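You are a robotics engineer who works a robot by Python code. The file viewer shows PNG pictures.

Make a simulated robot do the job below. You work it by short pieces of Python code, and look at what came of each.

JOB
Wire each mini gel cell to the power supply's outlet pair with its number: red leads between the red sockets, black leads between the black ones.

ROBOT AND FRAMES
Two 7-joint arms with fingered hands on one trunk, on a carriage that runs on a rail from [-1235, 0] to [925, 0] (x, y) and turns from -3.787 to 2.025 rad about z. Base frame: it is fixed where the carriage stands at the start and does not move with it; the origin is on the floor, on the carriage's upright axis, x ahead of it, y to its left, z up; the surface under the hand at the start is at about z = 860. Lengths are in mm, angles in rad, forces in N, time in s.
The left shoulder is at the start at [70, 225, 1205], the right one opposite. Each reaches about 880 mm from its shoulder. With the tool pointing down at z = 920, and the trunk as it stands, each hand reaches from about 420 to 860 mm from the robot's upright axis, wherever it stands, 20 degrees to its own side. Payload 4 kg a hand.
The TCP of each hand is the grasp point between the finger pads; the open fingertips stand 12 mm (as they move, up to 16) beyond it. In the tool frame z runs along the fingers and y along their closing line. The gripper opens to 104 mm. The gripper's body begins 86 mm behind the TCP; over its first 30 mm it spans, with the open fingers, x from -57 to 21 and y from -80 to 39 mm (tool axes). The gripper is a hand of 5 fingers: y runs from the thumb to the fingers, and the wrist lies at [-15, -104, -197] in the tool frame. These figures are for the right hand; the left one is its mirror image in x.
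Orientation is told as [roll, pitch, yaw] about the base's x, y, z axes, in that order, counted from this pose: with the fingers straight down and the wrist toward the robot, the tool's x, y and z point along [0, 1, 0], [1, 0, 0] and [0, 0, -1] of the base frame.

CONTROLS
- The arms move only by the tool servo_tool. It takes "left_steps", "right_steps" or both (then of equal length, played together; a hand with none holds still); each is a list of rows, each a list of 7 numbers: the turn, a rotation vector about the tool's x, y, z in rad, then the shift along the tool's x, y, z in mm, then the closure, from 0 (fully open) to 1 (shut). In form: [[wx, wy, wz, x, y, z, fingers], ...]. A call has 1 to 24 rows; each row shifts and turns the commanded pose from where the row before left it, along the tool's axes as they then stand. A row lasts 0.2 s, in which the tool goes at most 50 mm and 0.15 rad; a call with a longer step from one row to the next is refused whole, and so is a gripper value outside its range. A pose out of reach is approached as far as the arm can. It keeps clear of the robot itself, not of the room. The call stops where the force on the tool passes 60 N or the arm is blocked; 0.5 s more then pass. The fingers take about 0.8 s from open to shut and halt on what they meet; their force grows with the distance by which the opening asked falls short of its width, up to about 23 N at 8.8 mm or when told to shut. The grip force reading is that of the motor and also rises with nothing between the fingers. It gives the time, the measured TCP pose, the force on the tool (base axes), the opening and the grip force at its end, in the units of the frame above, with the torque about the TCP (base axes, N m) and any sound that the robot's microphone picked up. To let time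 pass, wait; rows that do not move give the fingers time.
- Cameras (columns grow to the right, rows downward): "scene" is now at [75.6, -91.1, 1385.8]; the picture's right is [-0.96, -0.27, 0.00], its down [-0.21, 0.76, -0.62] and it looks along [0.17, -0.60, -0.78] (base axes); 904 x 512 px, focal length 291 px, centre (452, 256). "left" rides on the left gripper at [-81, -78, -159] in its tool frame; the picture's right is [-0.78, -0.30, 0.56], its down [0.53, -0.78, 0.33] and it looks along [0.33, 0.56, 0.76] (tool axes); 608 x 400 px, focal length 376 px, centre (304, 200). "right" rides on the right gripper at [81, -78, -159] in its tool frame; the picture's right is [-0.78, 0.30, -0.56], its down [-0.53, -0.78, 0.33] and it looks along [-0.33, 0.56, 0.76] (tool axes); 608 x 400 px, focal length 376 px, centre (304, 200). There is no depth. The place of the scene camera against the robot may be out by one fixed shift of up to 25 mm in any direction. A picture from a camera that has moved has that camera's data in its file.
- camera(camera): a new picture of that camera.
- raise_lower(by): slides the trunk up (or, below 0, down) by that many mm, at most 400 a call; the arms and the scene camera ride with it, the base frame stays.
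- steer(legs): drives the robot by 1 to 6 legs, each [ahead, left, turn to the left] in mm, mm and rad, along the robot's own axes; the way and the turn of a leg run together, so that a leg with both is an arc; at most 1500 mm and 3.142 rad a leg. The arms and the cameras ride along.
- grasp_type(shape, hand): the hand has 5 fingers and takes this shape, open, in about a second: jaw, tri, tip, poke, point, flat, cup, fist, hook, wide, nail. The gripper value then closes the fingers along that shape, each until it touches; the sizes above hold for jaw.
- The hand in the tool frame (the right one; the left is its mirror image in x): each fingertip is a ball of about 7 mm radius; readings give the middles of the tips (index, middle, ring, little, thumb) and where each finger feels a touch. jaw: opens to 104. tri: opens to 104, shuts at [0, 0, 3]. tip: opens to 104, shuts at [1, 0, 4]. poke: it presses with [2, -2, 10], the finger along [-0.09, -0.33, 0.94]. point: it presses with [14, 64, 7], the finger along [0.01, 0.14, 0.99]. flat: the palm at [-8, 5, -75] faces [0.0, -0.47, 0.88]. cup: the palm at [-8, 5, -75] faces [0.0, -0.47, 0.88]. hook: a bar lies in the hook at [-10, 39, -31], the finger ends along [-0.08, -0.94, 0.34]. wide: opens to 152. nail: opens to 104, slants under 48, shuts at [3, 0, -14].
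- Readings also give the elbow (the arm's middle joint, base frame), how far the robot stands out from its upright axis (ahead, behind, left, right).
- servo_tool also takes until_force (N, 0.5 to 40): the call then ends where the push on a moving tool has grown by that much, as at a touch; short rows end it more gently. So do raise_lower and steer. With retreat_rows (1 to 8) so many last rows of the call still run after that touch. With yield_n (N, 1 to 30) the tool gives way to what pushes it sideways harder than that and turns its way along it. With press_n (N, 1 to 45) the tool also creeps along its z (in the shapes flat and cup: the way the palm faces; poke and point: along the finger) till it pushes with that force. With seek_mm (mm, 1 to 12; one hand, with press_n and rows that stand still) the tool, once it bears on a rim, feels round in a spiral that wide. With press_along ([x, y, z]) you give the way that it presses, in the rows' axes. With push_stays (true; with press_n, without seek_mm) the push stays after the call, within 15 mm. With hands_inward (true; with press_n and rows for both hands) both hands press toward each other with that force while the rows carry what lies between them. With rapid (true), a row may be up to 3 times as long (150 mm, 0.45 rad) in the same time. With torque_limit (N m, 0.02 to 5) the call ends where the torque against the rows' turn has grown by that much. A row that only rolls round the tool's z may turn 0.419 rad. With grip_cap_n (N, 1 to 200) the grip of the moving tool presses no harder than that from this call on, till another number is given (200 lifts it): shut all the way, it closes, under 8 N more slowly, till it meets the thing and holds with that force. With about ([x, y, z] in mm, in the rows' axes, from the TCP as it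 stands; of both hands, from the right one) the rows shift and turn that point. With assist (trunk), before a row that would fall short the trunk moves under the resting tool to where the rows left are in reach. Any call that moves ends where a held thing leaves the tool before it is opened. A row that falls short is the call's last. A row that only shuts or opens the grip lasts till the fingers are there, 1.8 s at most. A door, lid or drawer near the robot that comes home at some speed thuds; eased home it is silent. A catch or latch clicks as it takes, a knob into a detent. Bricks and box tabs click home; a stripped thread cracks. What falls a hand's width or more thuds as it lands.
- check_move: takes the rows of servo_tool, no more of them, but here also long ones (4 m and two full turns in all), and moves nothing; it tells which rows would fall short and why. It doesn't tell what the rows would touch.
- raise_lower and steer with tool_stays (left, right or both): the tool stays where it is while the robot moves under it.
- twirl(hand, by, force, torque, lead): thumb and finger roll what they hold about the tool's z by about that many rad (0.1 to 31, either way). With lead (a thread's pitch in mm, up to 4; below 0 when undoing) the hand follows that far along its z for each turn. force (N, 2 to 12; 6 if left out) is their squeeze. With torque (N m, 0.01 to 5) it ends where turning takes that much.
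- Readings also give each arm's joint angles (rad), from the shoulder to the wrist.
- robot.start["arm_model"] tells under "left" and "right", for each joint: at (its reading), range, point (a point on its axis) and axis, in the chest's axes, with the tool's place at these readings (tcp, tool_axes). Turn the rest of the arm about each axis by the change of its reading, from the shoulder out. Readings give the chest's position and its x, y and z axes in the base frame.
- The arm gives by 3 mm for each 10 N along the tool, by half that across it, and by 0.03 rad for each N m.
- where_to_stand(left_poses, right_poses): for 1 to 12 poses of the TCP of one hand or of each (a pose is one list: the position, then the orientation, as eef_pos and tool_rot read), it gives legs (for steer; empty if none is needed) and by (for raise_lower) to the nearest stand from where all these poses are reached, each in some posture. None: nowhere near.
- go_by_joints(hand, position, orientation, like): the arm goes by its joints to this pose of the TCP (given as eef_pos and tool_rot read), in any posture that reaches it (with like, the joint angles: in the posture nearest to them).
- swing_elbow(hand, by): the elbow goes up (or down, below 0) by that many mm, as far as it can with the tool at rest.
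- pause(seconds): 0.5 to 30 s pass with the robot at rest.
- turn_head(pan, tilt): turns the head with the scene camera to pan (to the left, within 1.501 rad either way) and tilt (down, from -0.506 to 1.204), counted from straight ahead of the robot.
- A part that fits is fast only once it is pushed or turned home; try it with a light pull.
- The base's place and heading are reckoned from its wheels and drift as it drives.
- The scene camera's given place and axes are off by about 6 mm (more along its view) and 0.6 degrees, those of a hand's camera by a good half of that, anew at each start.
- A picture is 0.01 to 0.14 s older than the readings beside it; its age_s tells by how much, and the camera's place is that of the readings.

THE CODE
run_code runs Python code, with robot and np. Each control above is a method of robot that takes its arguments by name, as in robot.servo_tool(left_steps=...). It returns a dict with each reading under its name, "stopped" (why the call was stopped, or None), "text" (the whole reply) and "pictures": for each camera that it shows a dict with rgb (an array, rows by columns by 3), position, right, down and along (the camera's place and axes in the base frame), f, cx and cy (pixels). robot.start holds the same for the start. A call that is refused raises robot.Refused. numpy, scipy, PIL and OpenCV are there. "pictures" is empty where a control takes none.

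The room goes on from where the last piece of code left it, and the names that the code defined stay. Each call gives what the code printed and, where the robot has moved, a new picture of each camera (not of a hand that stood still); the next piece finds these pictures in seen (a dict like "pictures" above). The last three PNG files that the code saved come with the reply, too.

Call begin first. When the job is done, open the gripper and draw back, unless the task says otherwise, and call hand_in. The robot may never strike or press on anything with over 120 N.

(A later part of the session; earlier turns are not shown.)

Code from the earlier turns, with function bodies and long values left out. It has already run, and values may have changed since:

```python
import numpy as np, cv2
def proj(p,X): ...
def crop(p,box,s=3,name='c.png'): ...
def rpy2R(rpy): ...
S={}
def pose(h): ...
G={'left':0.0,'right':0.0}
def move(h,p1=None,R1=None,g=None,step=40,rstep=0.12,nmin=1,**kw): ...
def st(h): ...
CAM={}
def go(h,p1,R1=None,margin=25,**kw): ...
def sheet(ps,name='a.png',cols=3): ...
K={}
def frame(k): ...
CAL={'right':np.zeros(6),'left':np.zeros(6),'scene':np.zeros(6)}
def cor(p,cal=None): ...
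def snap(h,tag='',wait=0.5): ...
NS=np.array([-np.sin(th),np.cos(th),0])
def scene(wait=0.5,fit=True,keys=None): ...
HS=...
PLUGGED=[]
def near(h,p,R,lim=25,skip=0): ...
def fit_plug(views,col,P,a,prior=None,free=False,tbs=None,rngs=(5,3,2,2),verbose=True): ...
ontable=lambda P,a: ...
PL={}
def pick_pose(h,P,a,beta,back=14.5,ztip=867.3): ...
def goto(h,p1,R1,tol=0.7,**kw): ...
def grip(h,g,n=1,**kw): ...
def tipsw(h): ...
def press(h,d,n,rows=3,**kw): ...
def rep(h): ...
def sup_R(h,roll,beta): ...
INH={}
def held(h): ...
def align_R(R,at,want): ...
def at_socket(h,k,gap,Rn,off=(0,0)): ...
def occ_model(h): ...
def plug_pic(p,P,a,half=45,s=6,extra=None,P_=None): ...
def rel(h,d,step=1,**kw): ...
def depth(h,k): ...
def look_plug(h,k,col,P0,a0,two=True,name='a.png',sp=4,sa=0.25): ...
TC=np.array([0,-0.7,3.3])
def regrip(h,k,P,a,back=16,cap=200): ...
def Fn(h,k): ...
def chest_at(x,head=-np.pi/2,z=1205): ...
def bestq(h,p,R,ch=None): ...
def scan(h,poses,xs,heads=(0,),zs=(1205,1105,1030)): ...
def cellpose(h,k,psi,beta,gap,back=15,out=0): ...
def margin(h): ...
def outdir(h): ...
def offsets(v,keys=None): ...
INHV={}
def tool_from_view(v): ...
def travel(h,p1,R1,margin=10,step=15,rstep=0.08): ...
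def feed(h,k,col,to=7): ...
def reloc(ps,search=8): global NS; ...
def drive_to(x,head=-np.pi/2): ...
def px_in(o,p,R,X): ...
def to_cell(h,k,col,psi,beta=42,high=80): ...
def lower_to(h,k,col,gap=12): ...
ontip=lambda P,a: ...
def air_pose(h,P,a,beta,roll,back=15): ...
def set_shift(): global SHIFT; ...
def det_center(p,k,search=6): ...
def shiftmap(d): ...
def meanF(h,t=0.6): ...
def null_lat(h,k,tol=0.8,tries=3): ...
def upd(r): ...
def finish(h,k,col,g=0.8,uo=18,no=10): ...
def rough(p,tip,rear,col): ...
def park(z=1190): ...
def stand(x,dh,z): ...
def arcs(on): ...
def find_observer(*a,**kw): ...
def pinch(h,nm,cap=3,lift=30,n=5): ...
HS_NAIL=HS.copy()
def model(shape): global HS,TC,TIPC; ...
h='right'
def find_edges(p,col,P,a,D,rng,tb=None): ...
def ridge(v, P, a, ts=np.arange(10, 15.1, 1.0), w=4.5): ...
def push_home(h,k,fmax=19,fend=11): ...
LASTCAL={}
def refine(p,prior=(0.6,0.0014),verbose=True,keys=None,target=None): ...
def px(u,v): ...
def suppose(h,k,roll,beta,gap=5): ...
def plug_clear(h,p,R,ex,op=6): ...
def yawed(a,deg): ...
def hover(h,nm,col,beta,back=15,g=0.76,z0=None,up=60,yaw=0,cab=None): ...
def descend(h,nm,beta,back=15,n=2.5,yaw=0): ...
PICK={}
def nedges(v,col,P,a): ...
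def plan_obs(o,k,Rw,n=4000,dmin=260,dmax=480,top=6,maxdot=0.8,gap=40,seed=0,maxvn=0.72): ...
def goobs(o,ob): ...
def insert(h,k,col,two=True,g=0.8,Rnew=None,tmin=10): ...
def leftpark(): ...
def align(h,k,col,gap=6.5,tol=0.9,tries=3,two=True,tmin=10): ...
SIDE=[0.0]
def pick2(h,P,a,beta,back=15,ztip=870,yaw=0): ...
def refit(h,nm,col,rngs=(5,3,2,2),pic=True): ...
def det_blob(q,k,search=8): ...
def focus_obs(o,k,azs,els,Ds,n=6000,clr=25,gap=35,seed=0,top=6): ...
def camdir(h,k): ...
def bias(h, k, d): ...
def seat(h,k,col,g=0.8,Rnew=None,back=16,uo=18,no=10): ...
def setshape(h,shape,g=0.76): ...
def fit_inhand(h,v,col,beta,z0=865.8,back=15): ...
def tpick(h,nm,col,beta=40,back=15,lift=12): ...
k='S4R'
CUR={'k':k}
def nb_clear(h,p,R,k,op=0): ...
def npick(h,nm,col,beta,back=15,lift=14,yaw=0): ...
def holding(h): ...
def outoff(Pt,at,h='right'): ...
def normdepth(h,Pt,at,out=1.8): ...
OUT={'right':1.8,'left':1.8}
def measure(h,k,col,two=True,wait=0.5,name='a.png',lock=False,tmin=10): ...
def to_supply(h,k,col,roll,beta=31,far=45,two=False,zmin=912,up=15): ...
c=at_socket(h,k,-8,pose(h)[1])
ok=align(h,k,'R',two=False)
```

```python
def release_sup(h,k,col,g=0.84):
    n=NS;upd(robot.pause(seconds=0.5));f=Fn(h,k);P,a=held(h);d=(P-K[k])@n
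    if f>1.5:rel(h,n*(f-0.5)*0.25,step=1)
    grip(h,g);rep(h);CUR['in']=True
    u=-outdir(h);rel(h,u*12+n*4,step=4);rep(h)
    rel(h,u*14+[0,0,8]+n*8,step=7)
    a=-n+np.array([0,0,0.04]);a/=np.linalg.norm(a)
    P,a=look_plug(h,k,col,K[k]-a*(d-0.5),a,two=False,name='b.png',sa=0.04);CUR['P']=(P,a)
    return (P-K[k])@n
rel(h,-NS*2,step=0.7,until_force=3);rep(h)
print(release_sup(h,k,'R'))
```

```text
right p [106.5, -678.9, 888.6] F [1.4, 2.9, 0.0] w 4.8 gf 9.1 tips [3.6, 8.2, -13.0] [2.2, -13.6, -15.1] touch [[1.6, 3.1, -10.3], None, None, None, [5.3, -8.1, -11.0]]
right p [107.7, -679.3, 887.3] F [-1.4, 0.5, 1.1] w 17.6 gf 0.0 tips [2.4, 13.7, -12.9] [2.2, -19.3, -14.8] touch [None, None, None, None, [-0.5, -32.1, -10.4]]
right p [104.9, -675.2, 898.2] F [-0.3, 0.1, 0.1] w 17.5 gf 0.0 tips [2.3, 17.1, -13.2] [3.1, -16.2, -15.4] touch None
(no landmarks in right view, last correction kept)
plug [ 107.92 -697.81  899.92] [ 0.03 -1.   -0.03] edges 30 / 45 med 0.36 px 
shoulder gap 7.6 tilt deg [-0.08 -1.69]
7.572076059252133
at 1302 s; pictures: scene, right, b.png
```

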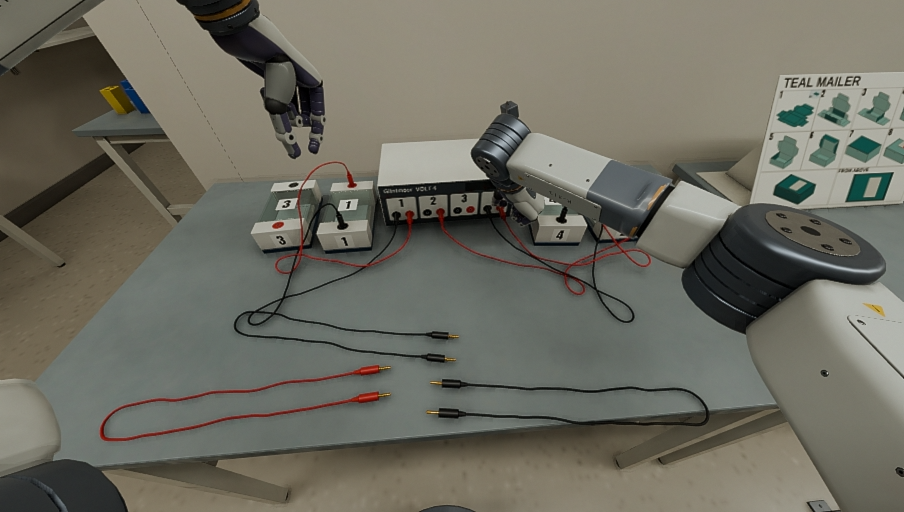

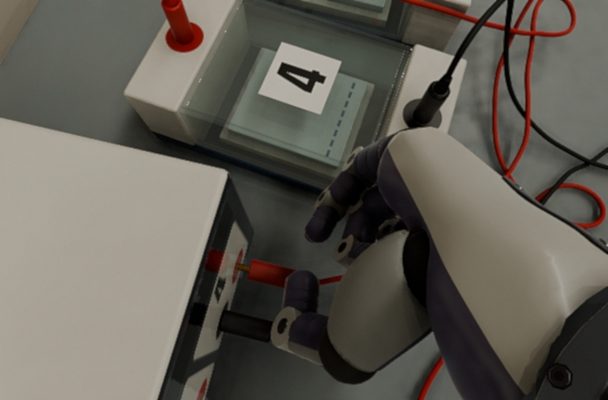

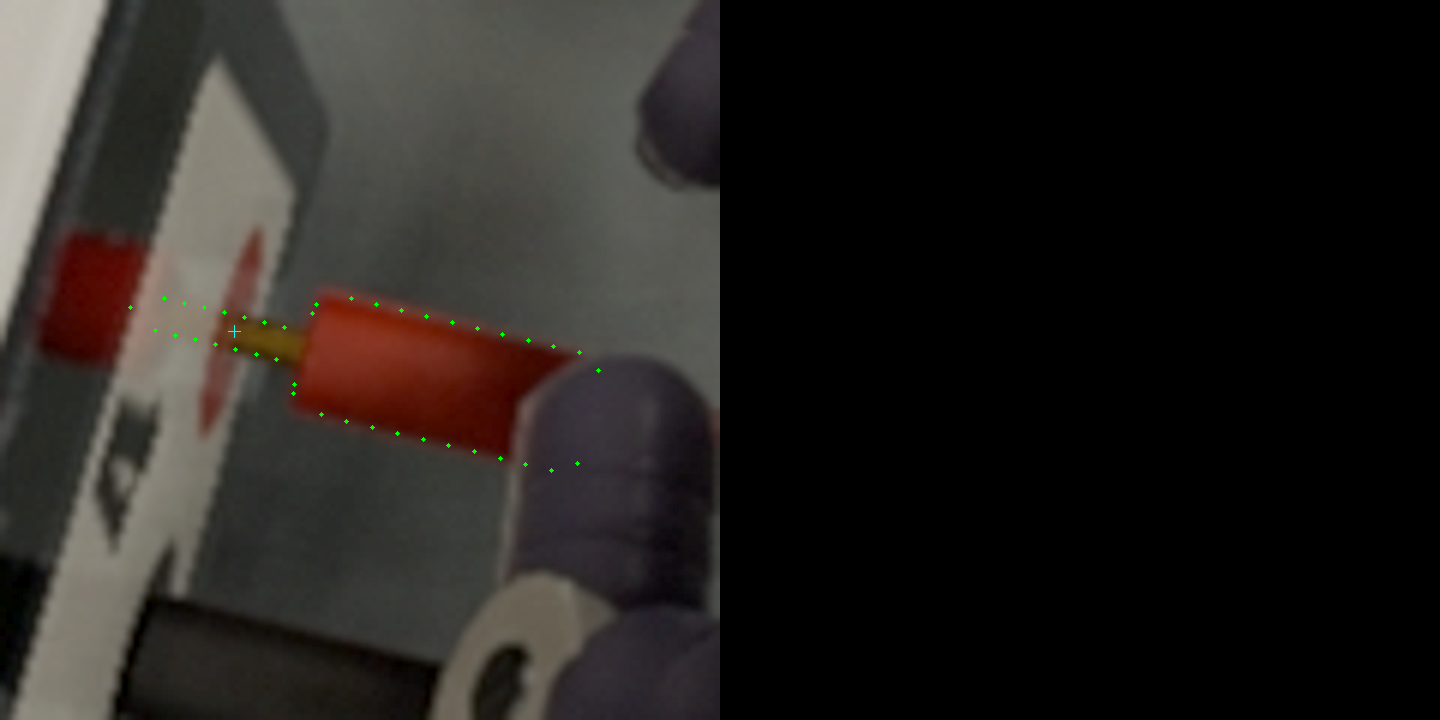

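```python
def tip_push(h,k,col,roll,beta=40,back=18,g=0.85):
    P,a=CUR['P'];c=P-a*back;R=sup_R(h,roll,beta);up=np.array([0,0,1.])
    hi=K[k]+NS*85+[0,0,95]
    if go(h,pose(h)[0]+NS*15+[0,0,30],margin=0,step=12) is None:return False
    if go(h,hi,R,margin=10,step=20) is None:return False
    setshape(h,'tip',g);rep(h)
    u=-(R[:,2]-a*(R[:,2]@a));u/=np.linalg.norm(u);pt=c-R@TC
    print(nb_clear(h,pt,R,k,2),nb_clear(h,pt-NS*((P-K[k])@NS),R,k),near(h,pt,R,lim=12))
    if goto(h,pt+u*24+NS*10,R,margin=3,step=15) is None:return False
    P,a=look_plug(h,k,col,P,a,two=False,name='b.png',sa=0.04);c=P-a*back;pt=c-R@TC
    r=move(h,pt+u*14,R,step=5);r=rel(h,pt-pose(h)[0],step=2,until_force=3);rep(h)
    if r['stopped']:return False
    regrip(h,k,P,a,back=back)
    ok=push_home(h,k);print('snapped',ok,margin(h))
    if ok:finish(h,k,col,g);CUR.clear()
    return ok
print(tip_push(h,k,'R',11),PLUGGED)
```

```text
right p [106.3, -621.7, 995.2] F [0.8, -0.3, 0.5] w 16.5 gf 0.0 tips [0.7, 13.5, 4.1] [-0.4, -16.2, 3.7] touch None
{'S4B': (1.9, 1)} {'S4B': (3.0, 23)} {'c4': (11, 18), 'plugS4B': (3, 1)}
(no landmarks in right view)
plug [ 108.15 -696.38  899.81] [ 0.02 -1.   -0.03] edges 27 / 45 med 0.24 px 
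shoulder gap 9.0 tilt deg [-0.66 -1.92]
right p [107.8, -675.6, 903.5] F [-0.4, -0.3, -0.2] w 16.5 gf 0.0 tips [1.6, 16.3, 4.5] [-0.4, -16.2, 3.7] touch None
centre err [1.16 0.88 1.05]
right p [105.4, -677.1, 901.9] F [0.0, 0.2, 0.9] w 6.0 gf 7.2 tips [1.2, 11.2, 4.3] [0.4, -10.8, 3.1] touch [[0.9, 5.8, 4.5], None, None, None, [-0.3, -5.9, 3.0]]
right p [105.3, -677.2, 901.8] F [0.2, 0.8, 1.1] w 5.8 gf 22.7 tips [0.7, 10.1, 3.7] [-0.4, -10.6, 3.3] touch [[0.8, 5.8, 3.8], None, None, None, [-0.7, -6.5, 3.0]]
   gap 8.6 F 3.4 lat [ 0.16 -0.19] gf 22.7 snap False
   gap 7.7 F 7.0 lat [0.35 0.71] gf 23.3 snap False
   gap 5.8 F 9.2 lat [-0.05  0.48] gf 22.6 snap False
   gap 6.0 F 9.7 lat [0.02 0.46] gf 23.0 snap False
   gap 5.6 F 11.7 lat [0.77 1.27] gf 23.2 snap False
SOUND heard: snap
    ['heard: snap']
   gap 1.8 F 7.9 lat [0.03 0.75] gf 23.0 snap True
   gap 0.8 F 9.5 lat [-0.18  0.43] gf 23.1 snap True
   gap 0.4 F 11.9 lat [-0.15  1.2 ] gf 22.7 snap True
   gap -1.2 F 16.9 lat [0.85 0.3 ] gf 22.9 snap True
snapped True (np.float64(0.38), 2, np.float64(1.461))
unload [(16.3, 18.0), (11.4, 20.7), (6.6, 21.6), (3.5, 22.0), (0.9, 23.4)]
(no landmarks in right view, last correction kept)
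True ['S1B', 'C1B', 'S1R', 'C1R', 'C2R', 'S2R', 'C4B', 'S4B', 'C4R', 'S4R']
at 1339 s; pictures: scene, right, b.png, f.png
```

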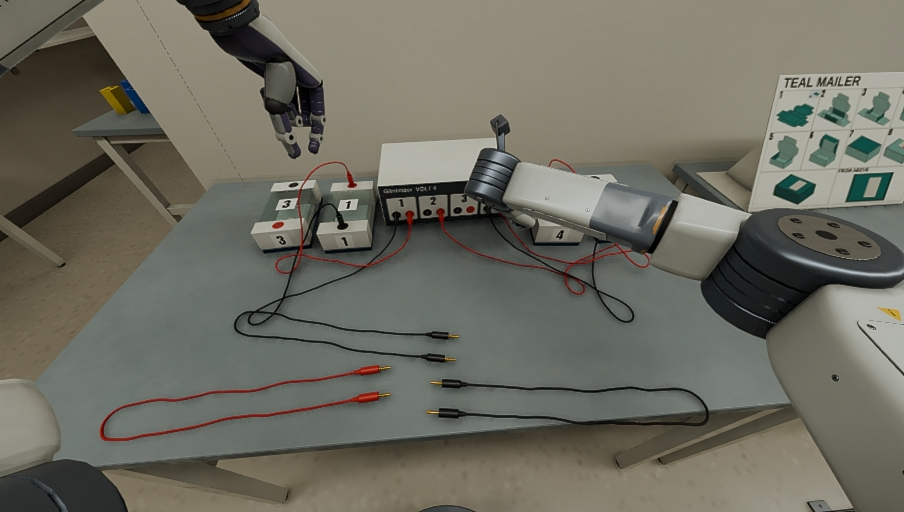

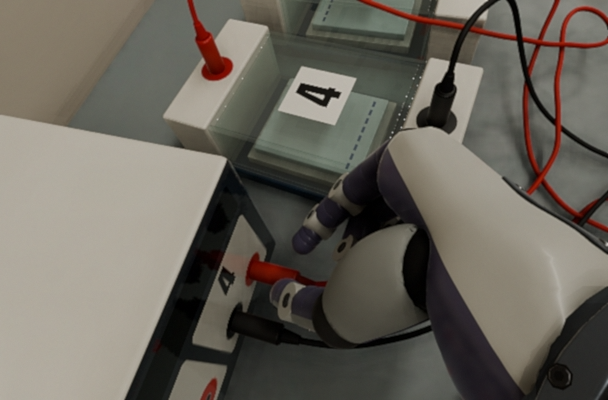

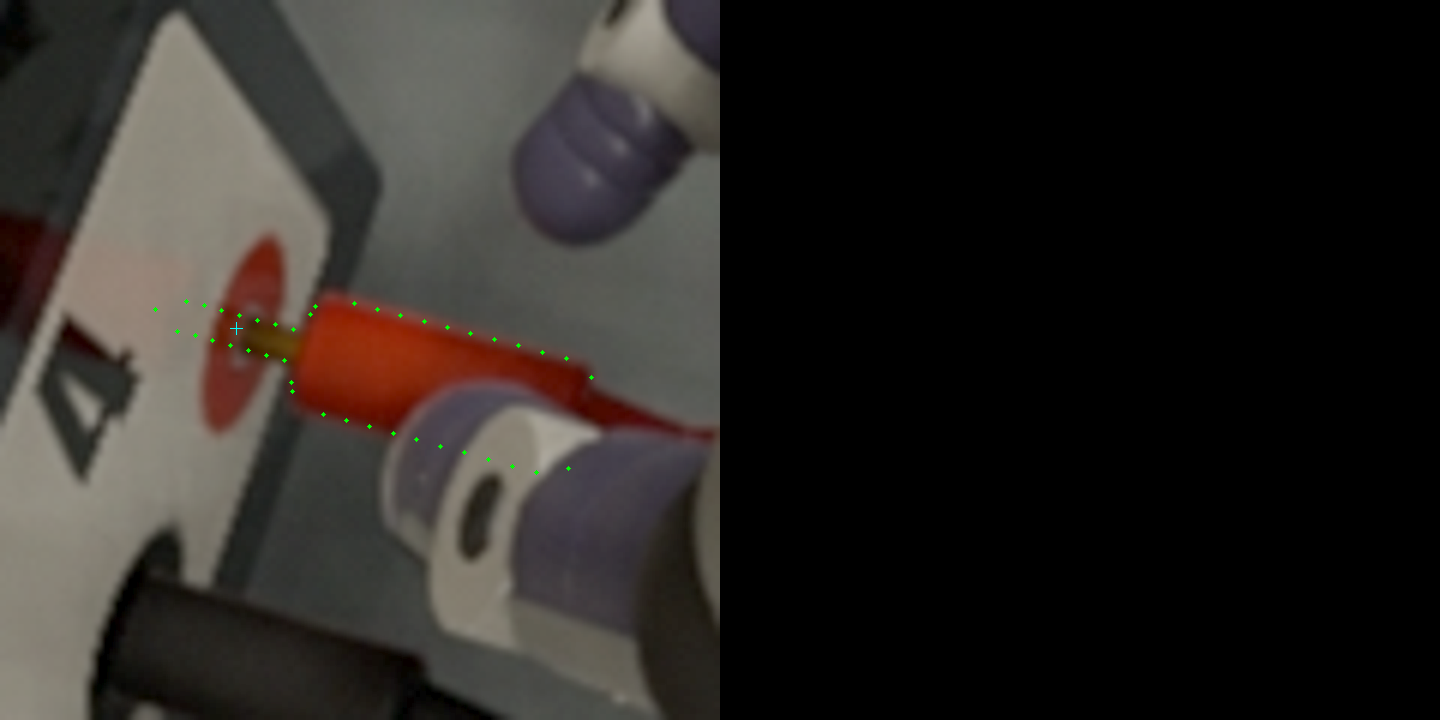

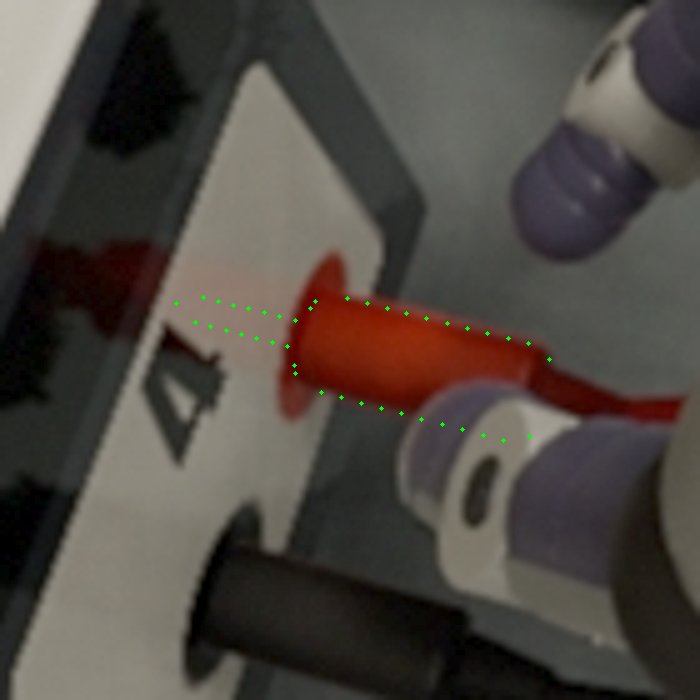

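```python
rel(h,NS*25+[0,0,55],step=12)
r=travel(h,[200,-540,1040],rpy2R([0.3,0,-1.9]),margin=25,step=30,rstep=0.12)
setshape(h,'nail')
sc=scene();crop(sc,(500,150,700,340),7,'s.png')
for nm in ('c1','c2'):PL[nm]=fit_plug([sc],'B',*PL[nm],ontable,rngs=(4,2.5,2,1.5))
print('right C2B psi 0,42,75,105')
scan('right',[cellpose('right','C2B',psi,33,8) for psi in (0,42,75,105)],[-250,-100,50,200],heads=(0.5,0,-0.35),zs=(1030,1130))
```

```text
path score 0.36 via []
scene fit 15 0.09 [-0.11 -1.18 -0.97]
plug [ 265.95 -327.56  865.81] [ 0.99 -0.14 -0.  ] edges 43 / 43 med 0.14 px 
plug [ 272.48 -287.75  865.81] [ 0.99 -0.13 -0.  ] edges 43 / 43 med 0.17 px 
right C2B psi 0,42,75,105
   z 1030 dh 0.5 [' 0.34  0.41  0.16 -1.00', ' 0.31  0.32 -1.00 -1.00', ' 0.35  0.02 -1.00 -1.00', ' 0.27 -1.00 -1.00 -1.00']
   z 1030 dh 0 ['-1.00  0.02 -1.00  0.44', '-1.00  0.27  0.16  0.79', ' 0.33  0.24  0.01  0.90', ' 0.30  0.06 -1.00  0.45']
   z 1030 dh -0.35 ['-1.00 -1.00 -1.00 -1.00', '-1.00 -1.00  0.16 -1.00', '-1.00 -1.00  0.45 -1.00', '-1.00 -1.00  0.48 -1.00']
   z 1130 dh 0.5 [' 0.34  0.37  0.13  0.12', ' 0.36  0.20  0.10 -1.00', ' 0.39  0.08 -1.00 -1.00', ' 0.24  0.01 -1.00 -1.00']
   z 1130 dh 0 ['-1.00 -1.00  0.27  0.42', '-1.00  0.38  0.22  0.77', ' 0.41  0.28  0.18  0.87', ' 0.40  0.23  0.14  0.38']
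   z 1130 dh -0.35 ['-1.00 -1.00 -1.00 -1.00', '-1.00 -1.00  0.14 -1.00', '-1.00  0.17  0.44 -1.00', '-1.00  0.13  0.42 -1.00']
at 1346 s; pictures: scene, right, s.png
```

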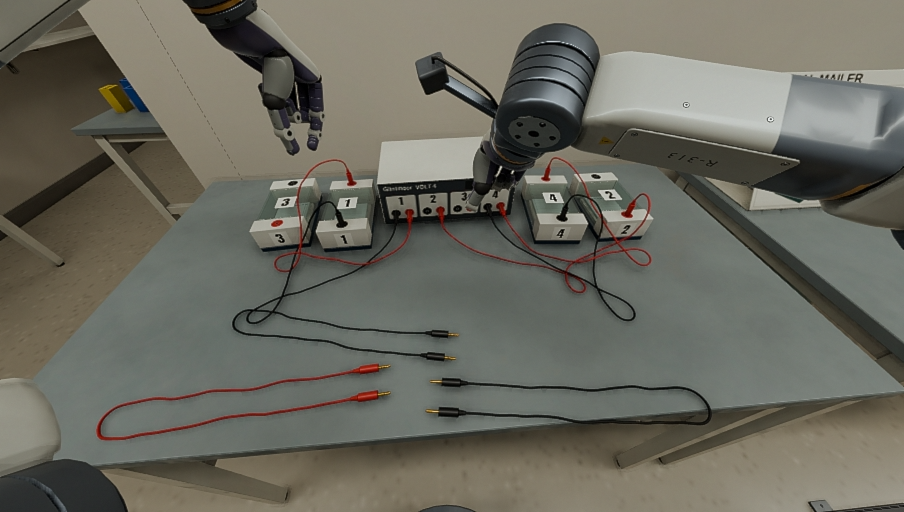

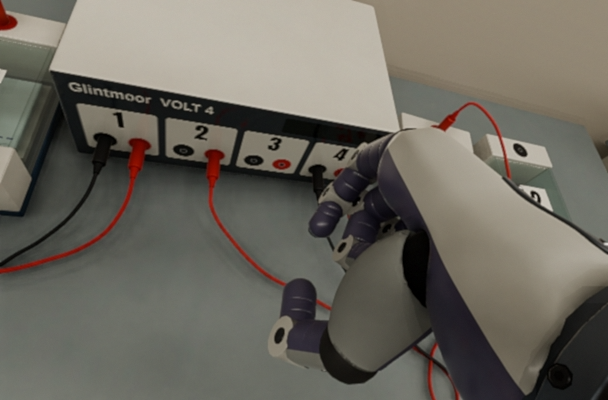

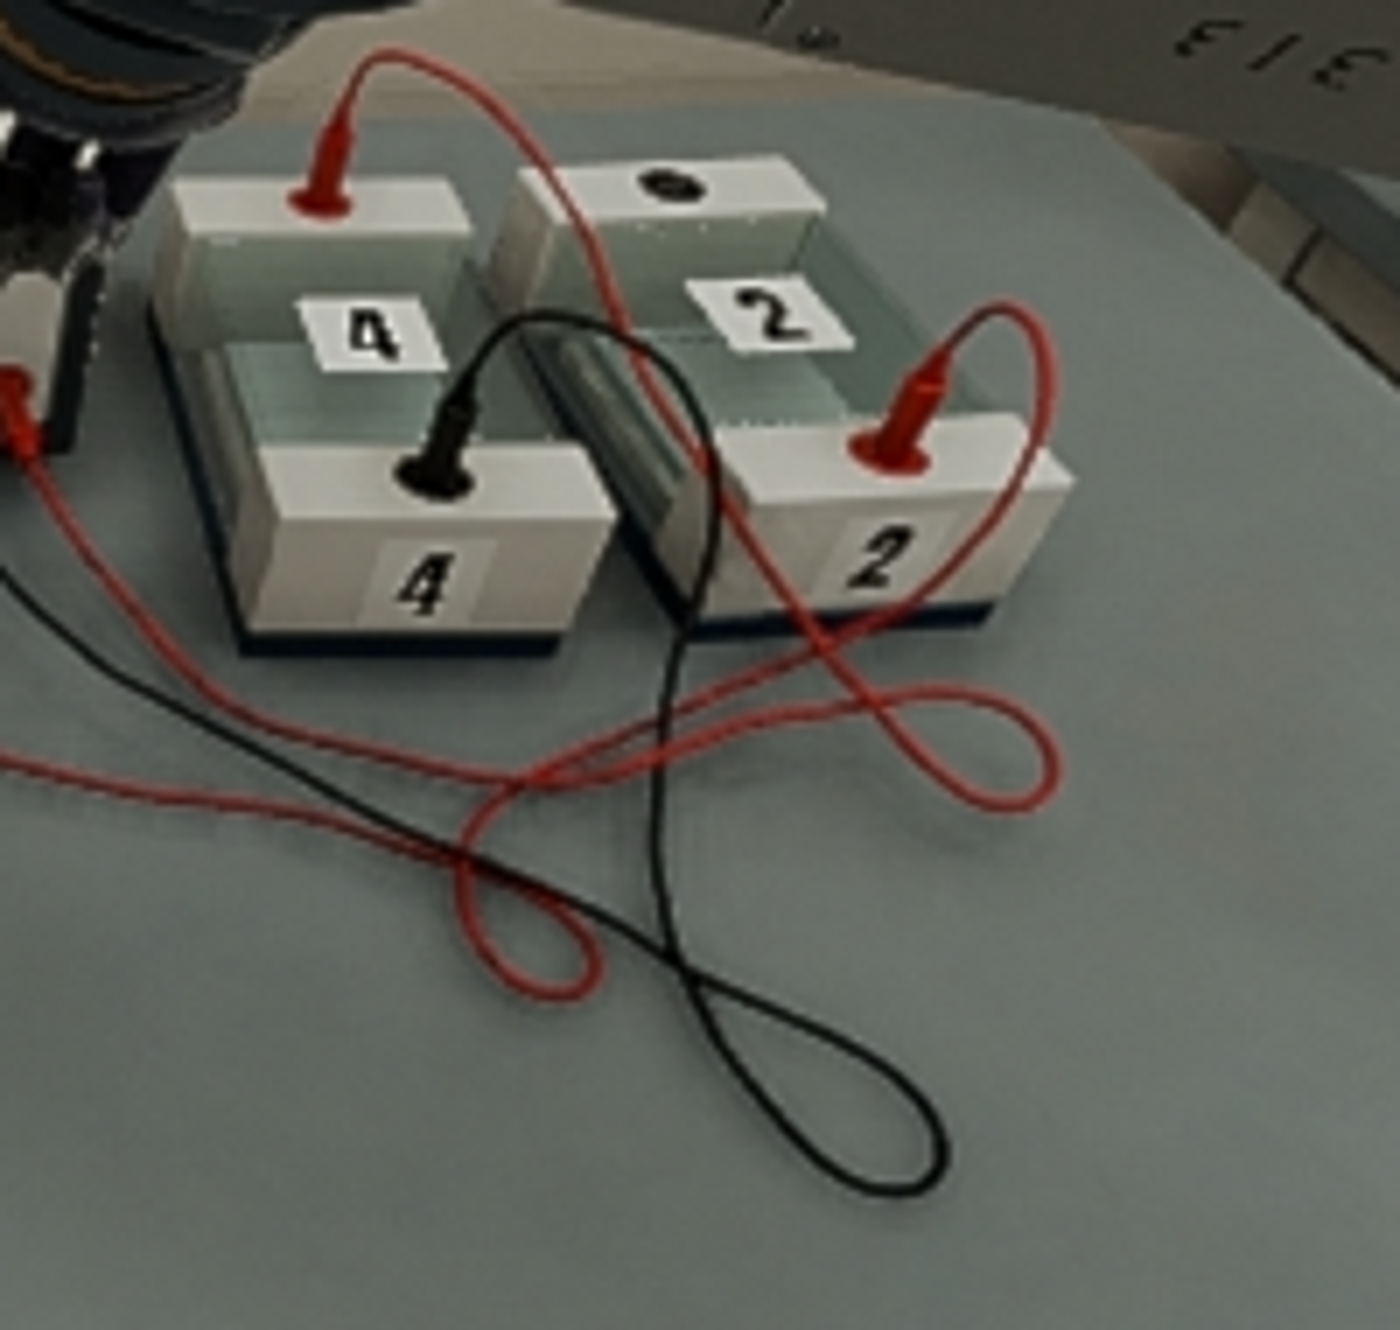

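```python
print('left C2B psi 10,30,50')
scan('left',[cellpose('left','C2B',psi,31,8) for psi in (10,30,50)],[-500,-400,-300,-200],heads=(0.3,0,-0.3),zs=(1130,))
print('right picks c2,c1; S2B')
scan('right',[pick_pose('right',*PL['c2'],30),pick_pose('right',*PL['c1'],30),suppose('right','S2B',0,30,gap=15)],[300,400,500,600],heads=(-0.35,-0.6,-0.9),zs=(1130,1205))
```

```text
left C2B psi 10,30,50
   z 1130 dh 0.3 [' 0.14  0.26  0.25', '-1.00  0.29  0.31', '-1.00  0.11  0.28', '-1.00 -1.00  0.06']
   z 1130 dh 0 [' 0.36  0.23  0.13', ' 0.37  0.30  0.12', ' 0.41  0.36  0.19', ' 0.06  0.35  0.31']
   z 1130 dh -0.3 [' 0.25  0.09  0.05', ' 0.35  0.15  0.04', ' 0.36  0.26  0.07', ' 0.38  0.35  0.17']
right picks c2,c1; S2B
   z 1130 dh -0.35 ['-1.00  0.06 -1.00', '-1.00  0.01  0.12', '-1.00  0.08  0.37', ' 0.16  0.26  0.57']
   z 1130 dh -0.6 [' 0.09  0.17 -1.00', ' 0.07  0.19 -1.00', ' 0.14  0.26 -1.00', ' 0.31  0.43  0.14']
   z 1130 dh -0.9 [' 0.23  0.30 -1.00', ' 0.27  0.41 -1.00', ' 0.37  0.50 -1.00', ' 0.51  0.46 -1.00']
   z 1205 dh -0.35 ['-1.00 -1.00 -1.00', '-1.00  0.01  0.07', ' 0.08  0.16  0.33', ' 0.28  0.38  0.49']
   z 1205 dh -0.6 ['-1.00 -1.00 -1.00', ' 0.04  0.12 -1.00', ' 0.27  0.38 -1.00', ' 0.43  0.54  0.07']
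   z 1205 dh -0.9 [' 0.05  0.13 -1.00', ' 0.24  0.32 -1.00', ' 0.48  0.61 -1.00', ' 0.50  0.40 -1.00']
at 1346 s; pictures: none, as the robot has not moved
```

```python
print(bestq('right',*cellpose('right','C2B',105,33,8),chest_at(30,-np.pi/2,1130))[:2])
stand(590,-0.35,1200);LASTCAL.clear()
arcs(True)
try:r=travel(h,[290,-500,1010],rpy2R([0.4,0,-1.8]),margin=25,step=30,rstep=0.12);print(margin(h))
finally:arcs(False)
v1=snap(h);v2=snap('left',wait=0);print(offsets(cor(v1)),offsets(cor(v2)))
reloc([v1,v2]);print(offsets(cor(v1)),offsets(cor(v2)))
sc=scene()
for nm in ('c1','c2'):PL[nm]=fit_plug([sc],'B',*PL[nm],ontable,rngs=(4,2.5,2,1.5))
```

```text
(np.float64(0.8985134282617985), array([ 1.27,  0.56, -1.14,  0.93, -1.05,  0.83,  0.91]))
drive None [592.4, 1.1, -1.931]
trunk None [592.7, -0.4, 1196.7]
path score 0.36 via []
(np.float64(0.6), 4, np.float64(0.859))
{'S2B': [0.2, -2.7]} {'C3B': [-0.0, 2.5], 'C3R': [-0.1, 2.0]}
reloc 3 [ 0.18  1.98 -0.07] rms 0.06
reloc 3 [ 0.    0.   -0.01] rms 0.06
{'S2B': [0.3, -0.6]} {'C3B': [-0.2, 0.6], 'C3R': [-0.3, 0.1]}
scene fit 10 0.07 [-0.63  0.33  0.66]
plug [ 265.85 -325.5   865.79] [ 0.99 -0.12  0.01] edges 43 / 43 med 0.15 px 
plug [ 272.53 -285.78  865.79] [ 0.99 -0.13  0.01] edges 43 / 43 med 0.17 px
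at 1356 s; pictures: scene, right, left
```

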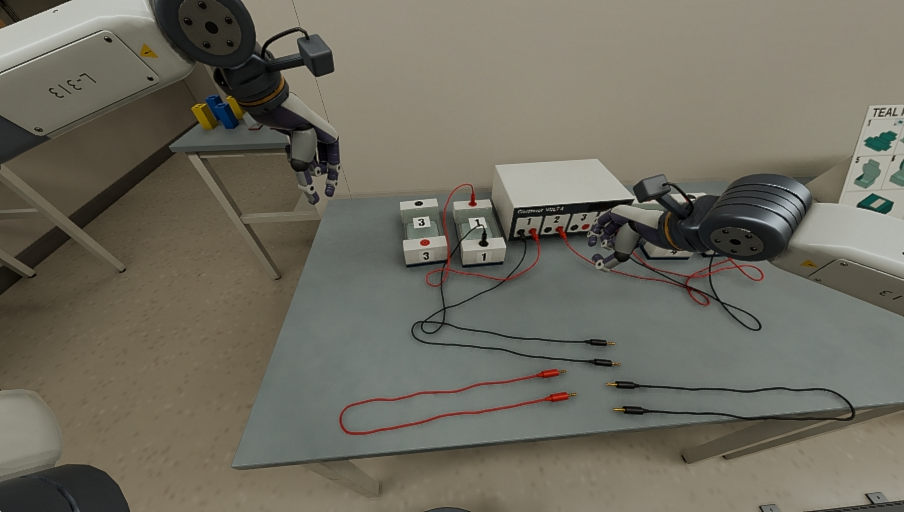

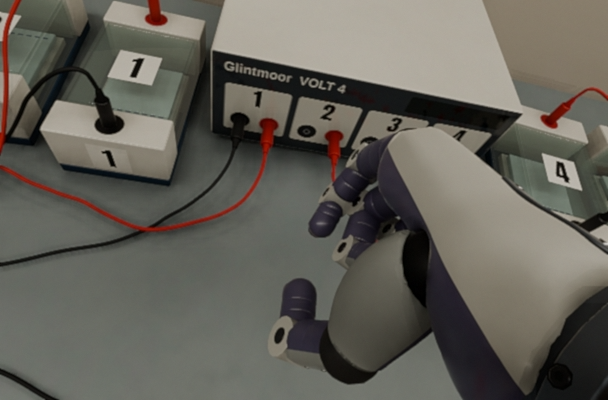

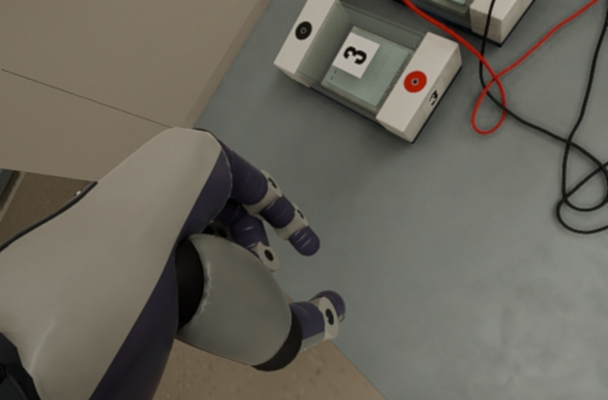

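```python
HS_NAIL[0]=[3.4,9,-13.6,7.5];HS_NAIL[2]=[4.5,20.5,-19.5,8.5];HS_NAIL[3]=[7,30,-30,8.5];HS_NAIL[4]=[10,38,-44,9];HS_NAIL[1]=[2.6,-13.3,-14.8,8];HS_NAIL[7]=[1,-32.5,-18,9];model('nail')
def occ_model(h):
    p,R=pose(h);X=HS[:23].copy()
    if h=='left':X[:,0]*=-1
    ft=np.array(S[h+'_fingertips']);di=ft[0,1]-HS[0,1];dt=ft[4,1]-HS[1,1]
    X[0,:3]=ft[0];X[1,:3]=ft[4];X[1,3]=8;X[2,1]+=di*.8;X[3,1]+=di*.6;X[7,1]+=dt*.8;X[8,1]+=dt*.6
    X=np.vstack([X,(X[1]+X[7])/2,(X[7]+X[8])/2])
    return p+X[:,:3]@R.T,X[:,3]
TILT=[0.0]
def at_socket(h,k,gap,Rn,off=(0,0)):
    e1,e2,n=frame(k);Pt,at=INH[h];want=-n
    if TILT[0]:
        u=np.array([0,0,1.]) if k[0]=='S' else -(Rn[:,2]-n*(Rn[:,2]@n));u=u/np.linalg.norm(u)
        t=np.radians(TILT[0]);want=-n*np.cos(t)+u*np.sin(t)*(-1 if k[0]=='S' else 1)
    R=align_R(Rn,at,want)
    return K[k]+e1*off[0]+e2*off[1]+n*gap-R@(Pt+18*at),R
k='S2B';INH[h]=(np.array([21.5,-5,-1.3]),np.array([.865,-.09,.493]))
for tilt in (0,3.5):
    TILT[0]=tilt
    for roll in (-4,0,4,8):
        c=at_socket(h,k,-7,sup_R(h,roll,29));print(tilt,roll,nb_clear(h,*c,k),round(bestq(h,*c)[0],2))
SIDE[0]=1.8
pl=hover(h,'c2','B',29,back=23,g=0.815)
```

```text
0 -4 {'S1R': (-1.3, 7), 'S2R': (0.8, 2)} 0.45
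0 0 {'S1R': (-0.4, 7), 'S2R': (-0.8, 2)} 0.48
0 4 {'S1R': (0.8, 7), 'S2R': (-2.3, 2)} 0.51
0 8 {'S1R': (2.2, 7), 'S2R': (-3.6, 2)} 0.53
3.5 -4 {'S1R': (-0.5, 7), 'S2R': (2.9, 2)} 0.43
3.5 0 {'S1R': (0.7, 7), 'S2R': (1.2, 2)} 0.45
3.5 4 {'S1R': (1.8, 7), 'S2R': (-0.3, 2)} 0.48
3.5 8 {'S1R': (3.1, 7), 'S2R': (-1.8, 2)} 0.5
clear {'table': (7, 7)} {'c1': (np.float64(4.4), 2)}
path score 0.22 via []
(no landmarks in right view)
plug [ 272.97 -286.46  865.81] [ 0.99 -0.13 -0.  ] edges 37 / 43 med 0.19 px 
margin (np.float64(0.22), 4, np.float64(0.377))
at 1363 s; pictures: scene, right, h.png
```

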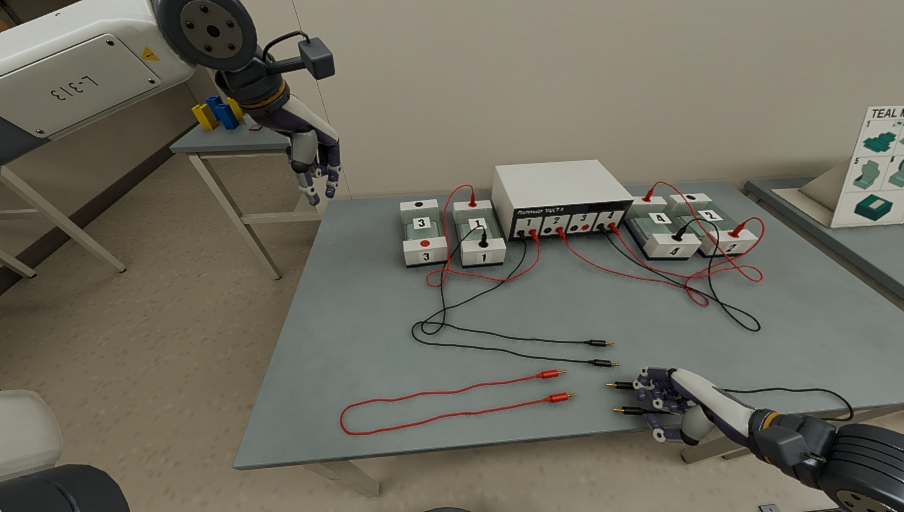

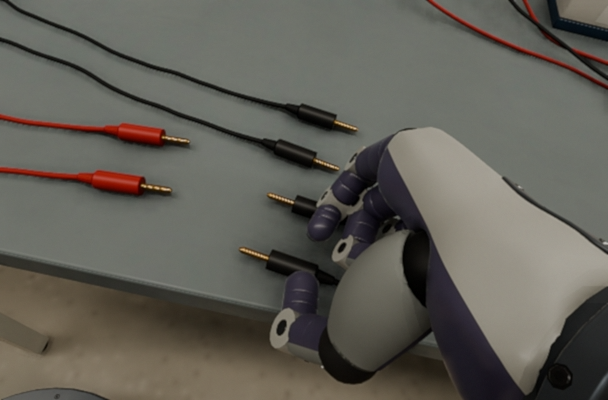

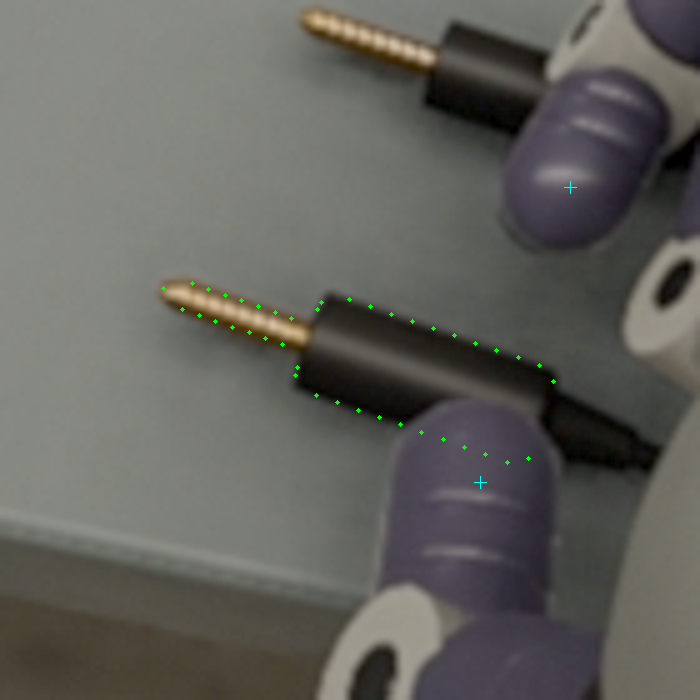

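```python
TILT[0]=3.5;CUR={'k':k}
if npick(h,'c2','B',29,back=22.5):
    INHV[h]=normdepth(h,*INHV[h]);INH[h]=INHV[h];print(INHV[h])
    print(to_supply(h,k,'B',1,beta=29,up=22,zmin=915))
    c=at_socket(h,k,-7,pose(h)[1]);print(nb_clear(h,*c,k),near(h,*c,lim=16))
```

```text
right p [255.3, -282.9, 854.1] F [-0.9, 0.0, 3.8] w 19.4 gf 0.1 tips [2.9, 17.5, -13.9] [2.7, -16.5, -15.2] touch [[-3.6, 20.5, -7.8], None, None, None, [-2.0, -20.4, -8.3]]
want [ 255.71 -282.54  856.48]
tips z [867.6, 868.7]
right p [255.4, -282.8, 853.7] F [-0.4, -0.4, 1.9] w 7.6 gf 5.0 tips [4.4, 10.7, -14.6] [3.8, -12.9, -15.4] touch [[2.4, 7.3, -12.1], None, None, None, [2.9, -7.8, -12.9]]
(no landmarks in right view)
edges 33
in hand [20.95 -1.19 -0.85] [ 0.87 -0.    0.49] out 2.7 back 22.0
right p [256.2, -282.1, 866.7] F [0.4, -0.3, 0.2] w 6.4 gf 4.0 tips [3.2, 9.7, -12.5] [3.4, -13.2, -15.1] touch [[3.2, 4.8, -13.3], None, None, None, [2.4, -7.6, -12.3]]
(array([21.28, -1.64, -1.72]), array([ 0.87, -0.  ,  0.49]))
path score 0.23 via []
right p [273.1, -616.0, 912.8] F [-0.6, -0.2, 0.0] w 6.4 gf 4.3 tips [3.4, 9.0, -12.5] [3.4, -13.2, -15.1] touch [[3.3, 3.8, -12.6], None, None, None, [2.1, -6.1, -13.1]]
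plug [ 275.6  -634.28  924.36] [ 0.01 -1.   -0.07] edges 35 / 45 med 0.23 px 
in hand [21.2  -1.91 -1.47] [0.87 0.02 0.5 ] | tip off [-1.06 23.45] gap 45.1 tilt deg [-1.57 -3.98]
{'plugS1R': (10, 7), 'plugS2R': (7, 2)}
plug [ 279.12 -667.41  900.88] [ 0.05 -1.   -0.06] edges 35 / 45 med 0.09 px 
in hand [21.3  -1.98 -1.38] [0.87 0.01 0.5 ] | tip off [ 1.81 -0.19] gap 11.8 tilt deg [ 0.53 -3.68]
right [276.9, -650.7, 890.1] [0.458, 0.015, -3.084] F [-1.0, 0.7, 0.3] w 6.4 gf 3.9 q [1.304, 0.185, -1.562, 1.157, -2.557, 1.491, -0.754] elb [203.2, -274.4, 1108.7]
margin (np.float64(0.31), 5, np.float64(1.491))
True
{'S1R': (0.5, 7), 'S2R': (0.1, 2)} {'plugS1R': (-1, 7), 'plugS2R': (0, 2)}
at 1384 s; pictures: scene, right, p.png, b.png, a.png
```

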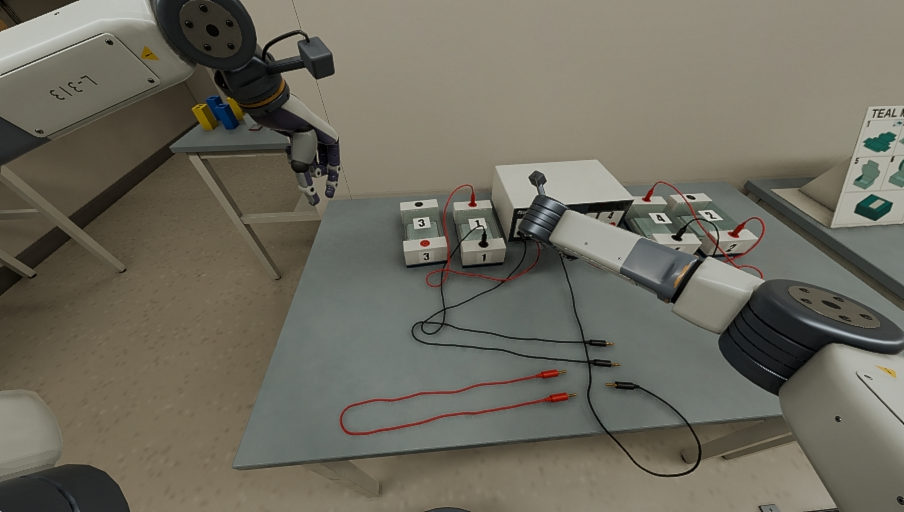

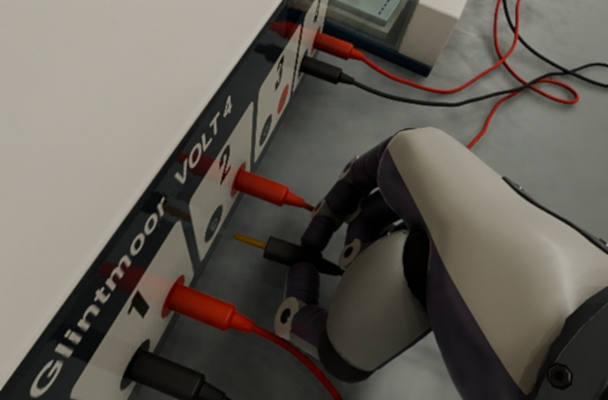

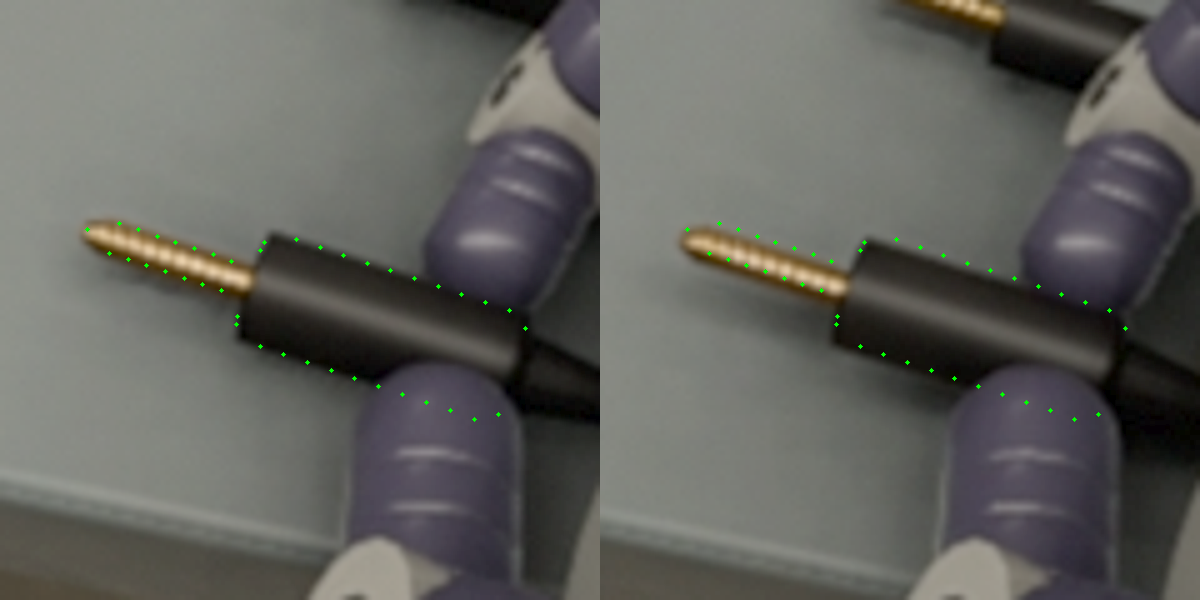

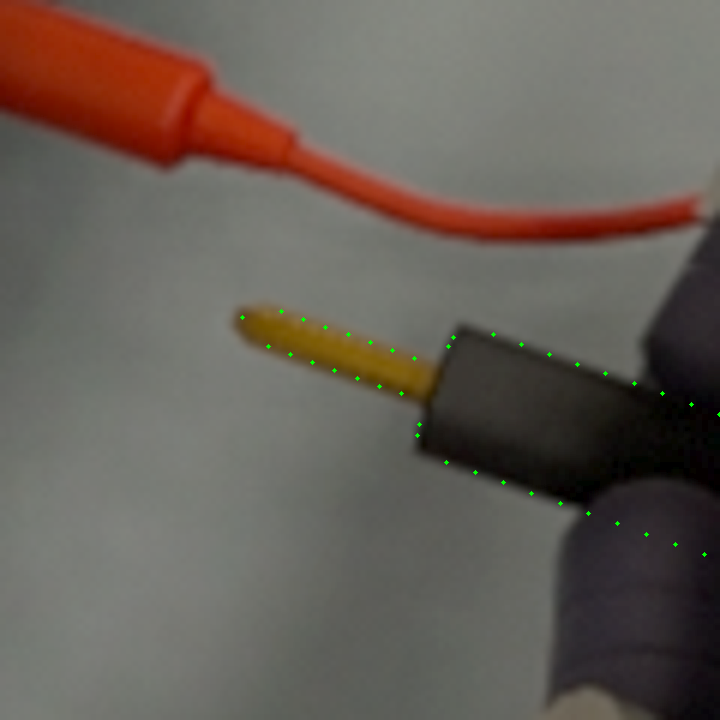

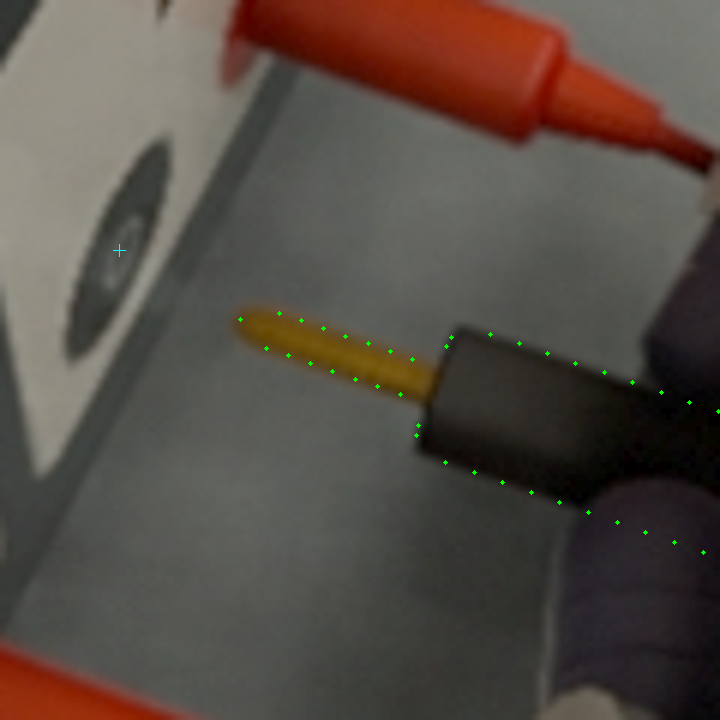

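```python
ok=align(h,k,'B',two=False);print(ok);rep(h)
if ok:print(feed(h,k,'B'));rep(h);print(nb_clear(h,*pose(h),k))
```

```text
plug [ 275.96 -671.79  900.86] [ 0.04 -1.   -0.06] edges 35 / 45 med 0.09 px 
in hand [21.26 -2.02 -1.37] [0.87 0.01 0.5 ] | tip off [-1.45 -0.05] gap 7.5 tilt deg [ 0.52 -3.67]
(no landmarks in right view, last correction kept)
plug [ 276.61 -674.17  901.2 ] [ 0.04 -1.   -0.06] edges 34 / 45 med 0.11 px 
in hand [21.27 -1.98 -1.35] [0.87 0.01 0.5 ] | tip off [-0.73  0.67] gap 5.2 tilt deg [ 0.5  -3.56]
plug [ 277.99 -672.51  900.06] [ 0.04 -1.   -0.07] edges 35 / 45 med 0.09 px 
in hand [21.25 -1.94 -1.33] [0.87 0.02 0.5 ] | tip off [ 0.49 -0.86] gap 6.8 tilt deg [ 0.24 -3.86]
True
right p [275.3, -655.6, 889.3] F [0.0, 0.9, -0.2] w 6.3 gf 4.1 tips [3.4, 9.0, -12.5] [3.4, -13.2, -15.1] touch [[3.4, 4.1, -13.2], None, None, None, [2.0, -7.0, -13.2]]
STOP stopped in row 11 (right hand): the force on the tool changed by as much as was asked; the commanded pose now lies on the row's line, as far along as the tool got
  by pose: tip off [-0.27  0.94] depth 6.2 Fn 0.1
plug [ 278.22 -684.23  901.18] [-0.   -0.99 -0.12] edges 28 / 45 med 0.1 px 
shoulder gap 13.0 tilt deg [-2.28 -6.73]
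STOP stopped in row 5 (right hand): the force on the tool changed by as much as was asked; the commanded pose now lies on the row's line, as far along as the tool got
right p [275.4, -667.1, 891.6] F [0.2, 3.0, 0.7] w 5.5 gf 8.8 tips [4.1, 9.2, -12.4] [2.0, -11.4, -14.2] touch [[3.4, 3.7, -11.3], None, None, None, [2.2, -7.0, -11.5]]
  by pose: tip off [-0.67  1.67] depth 6.0 Fn 3.0
13.02265885223195
right p [275.4, -667.1, 891.6] F [0.2, 3.0, 0.7] w 5.5 gf 8.8 tips [4.1, 9.2, -12.4] [2.0, -11.4, -14.2] touch [[3.4, 3.7, -11.3], None, None, None, [2.2, -7.0, -11.5]]
{'S1R': (2.2, 7), 'S2R': (2.2, 2)}
at 1394 s; pictures: scene, right, a.png, b.png
```

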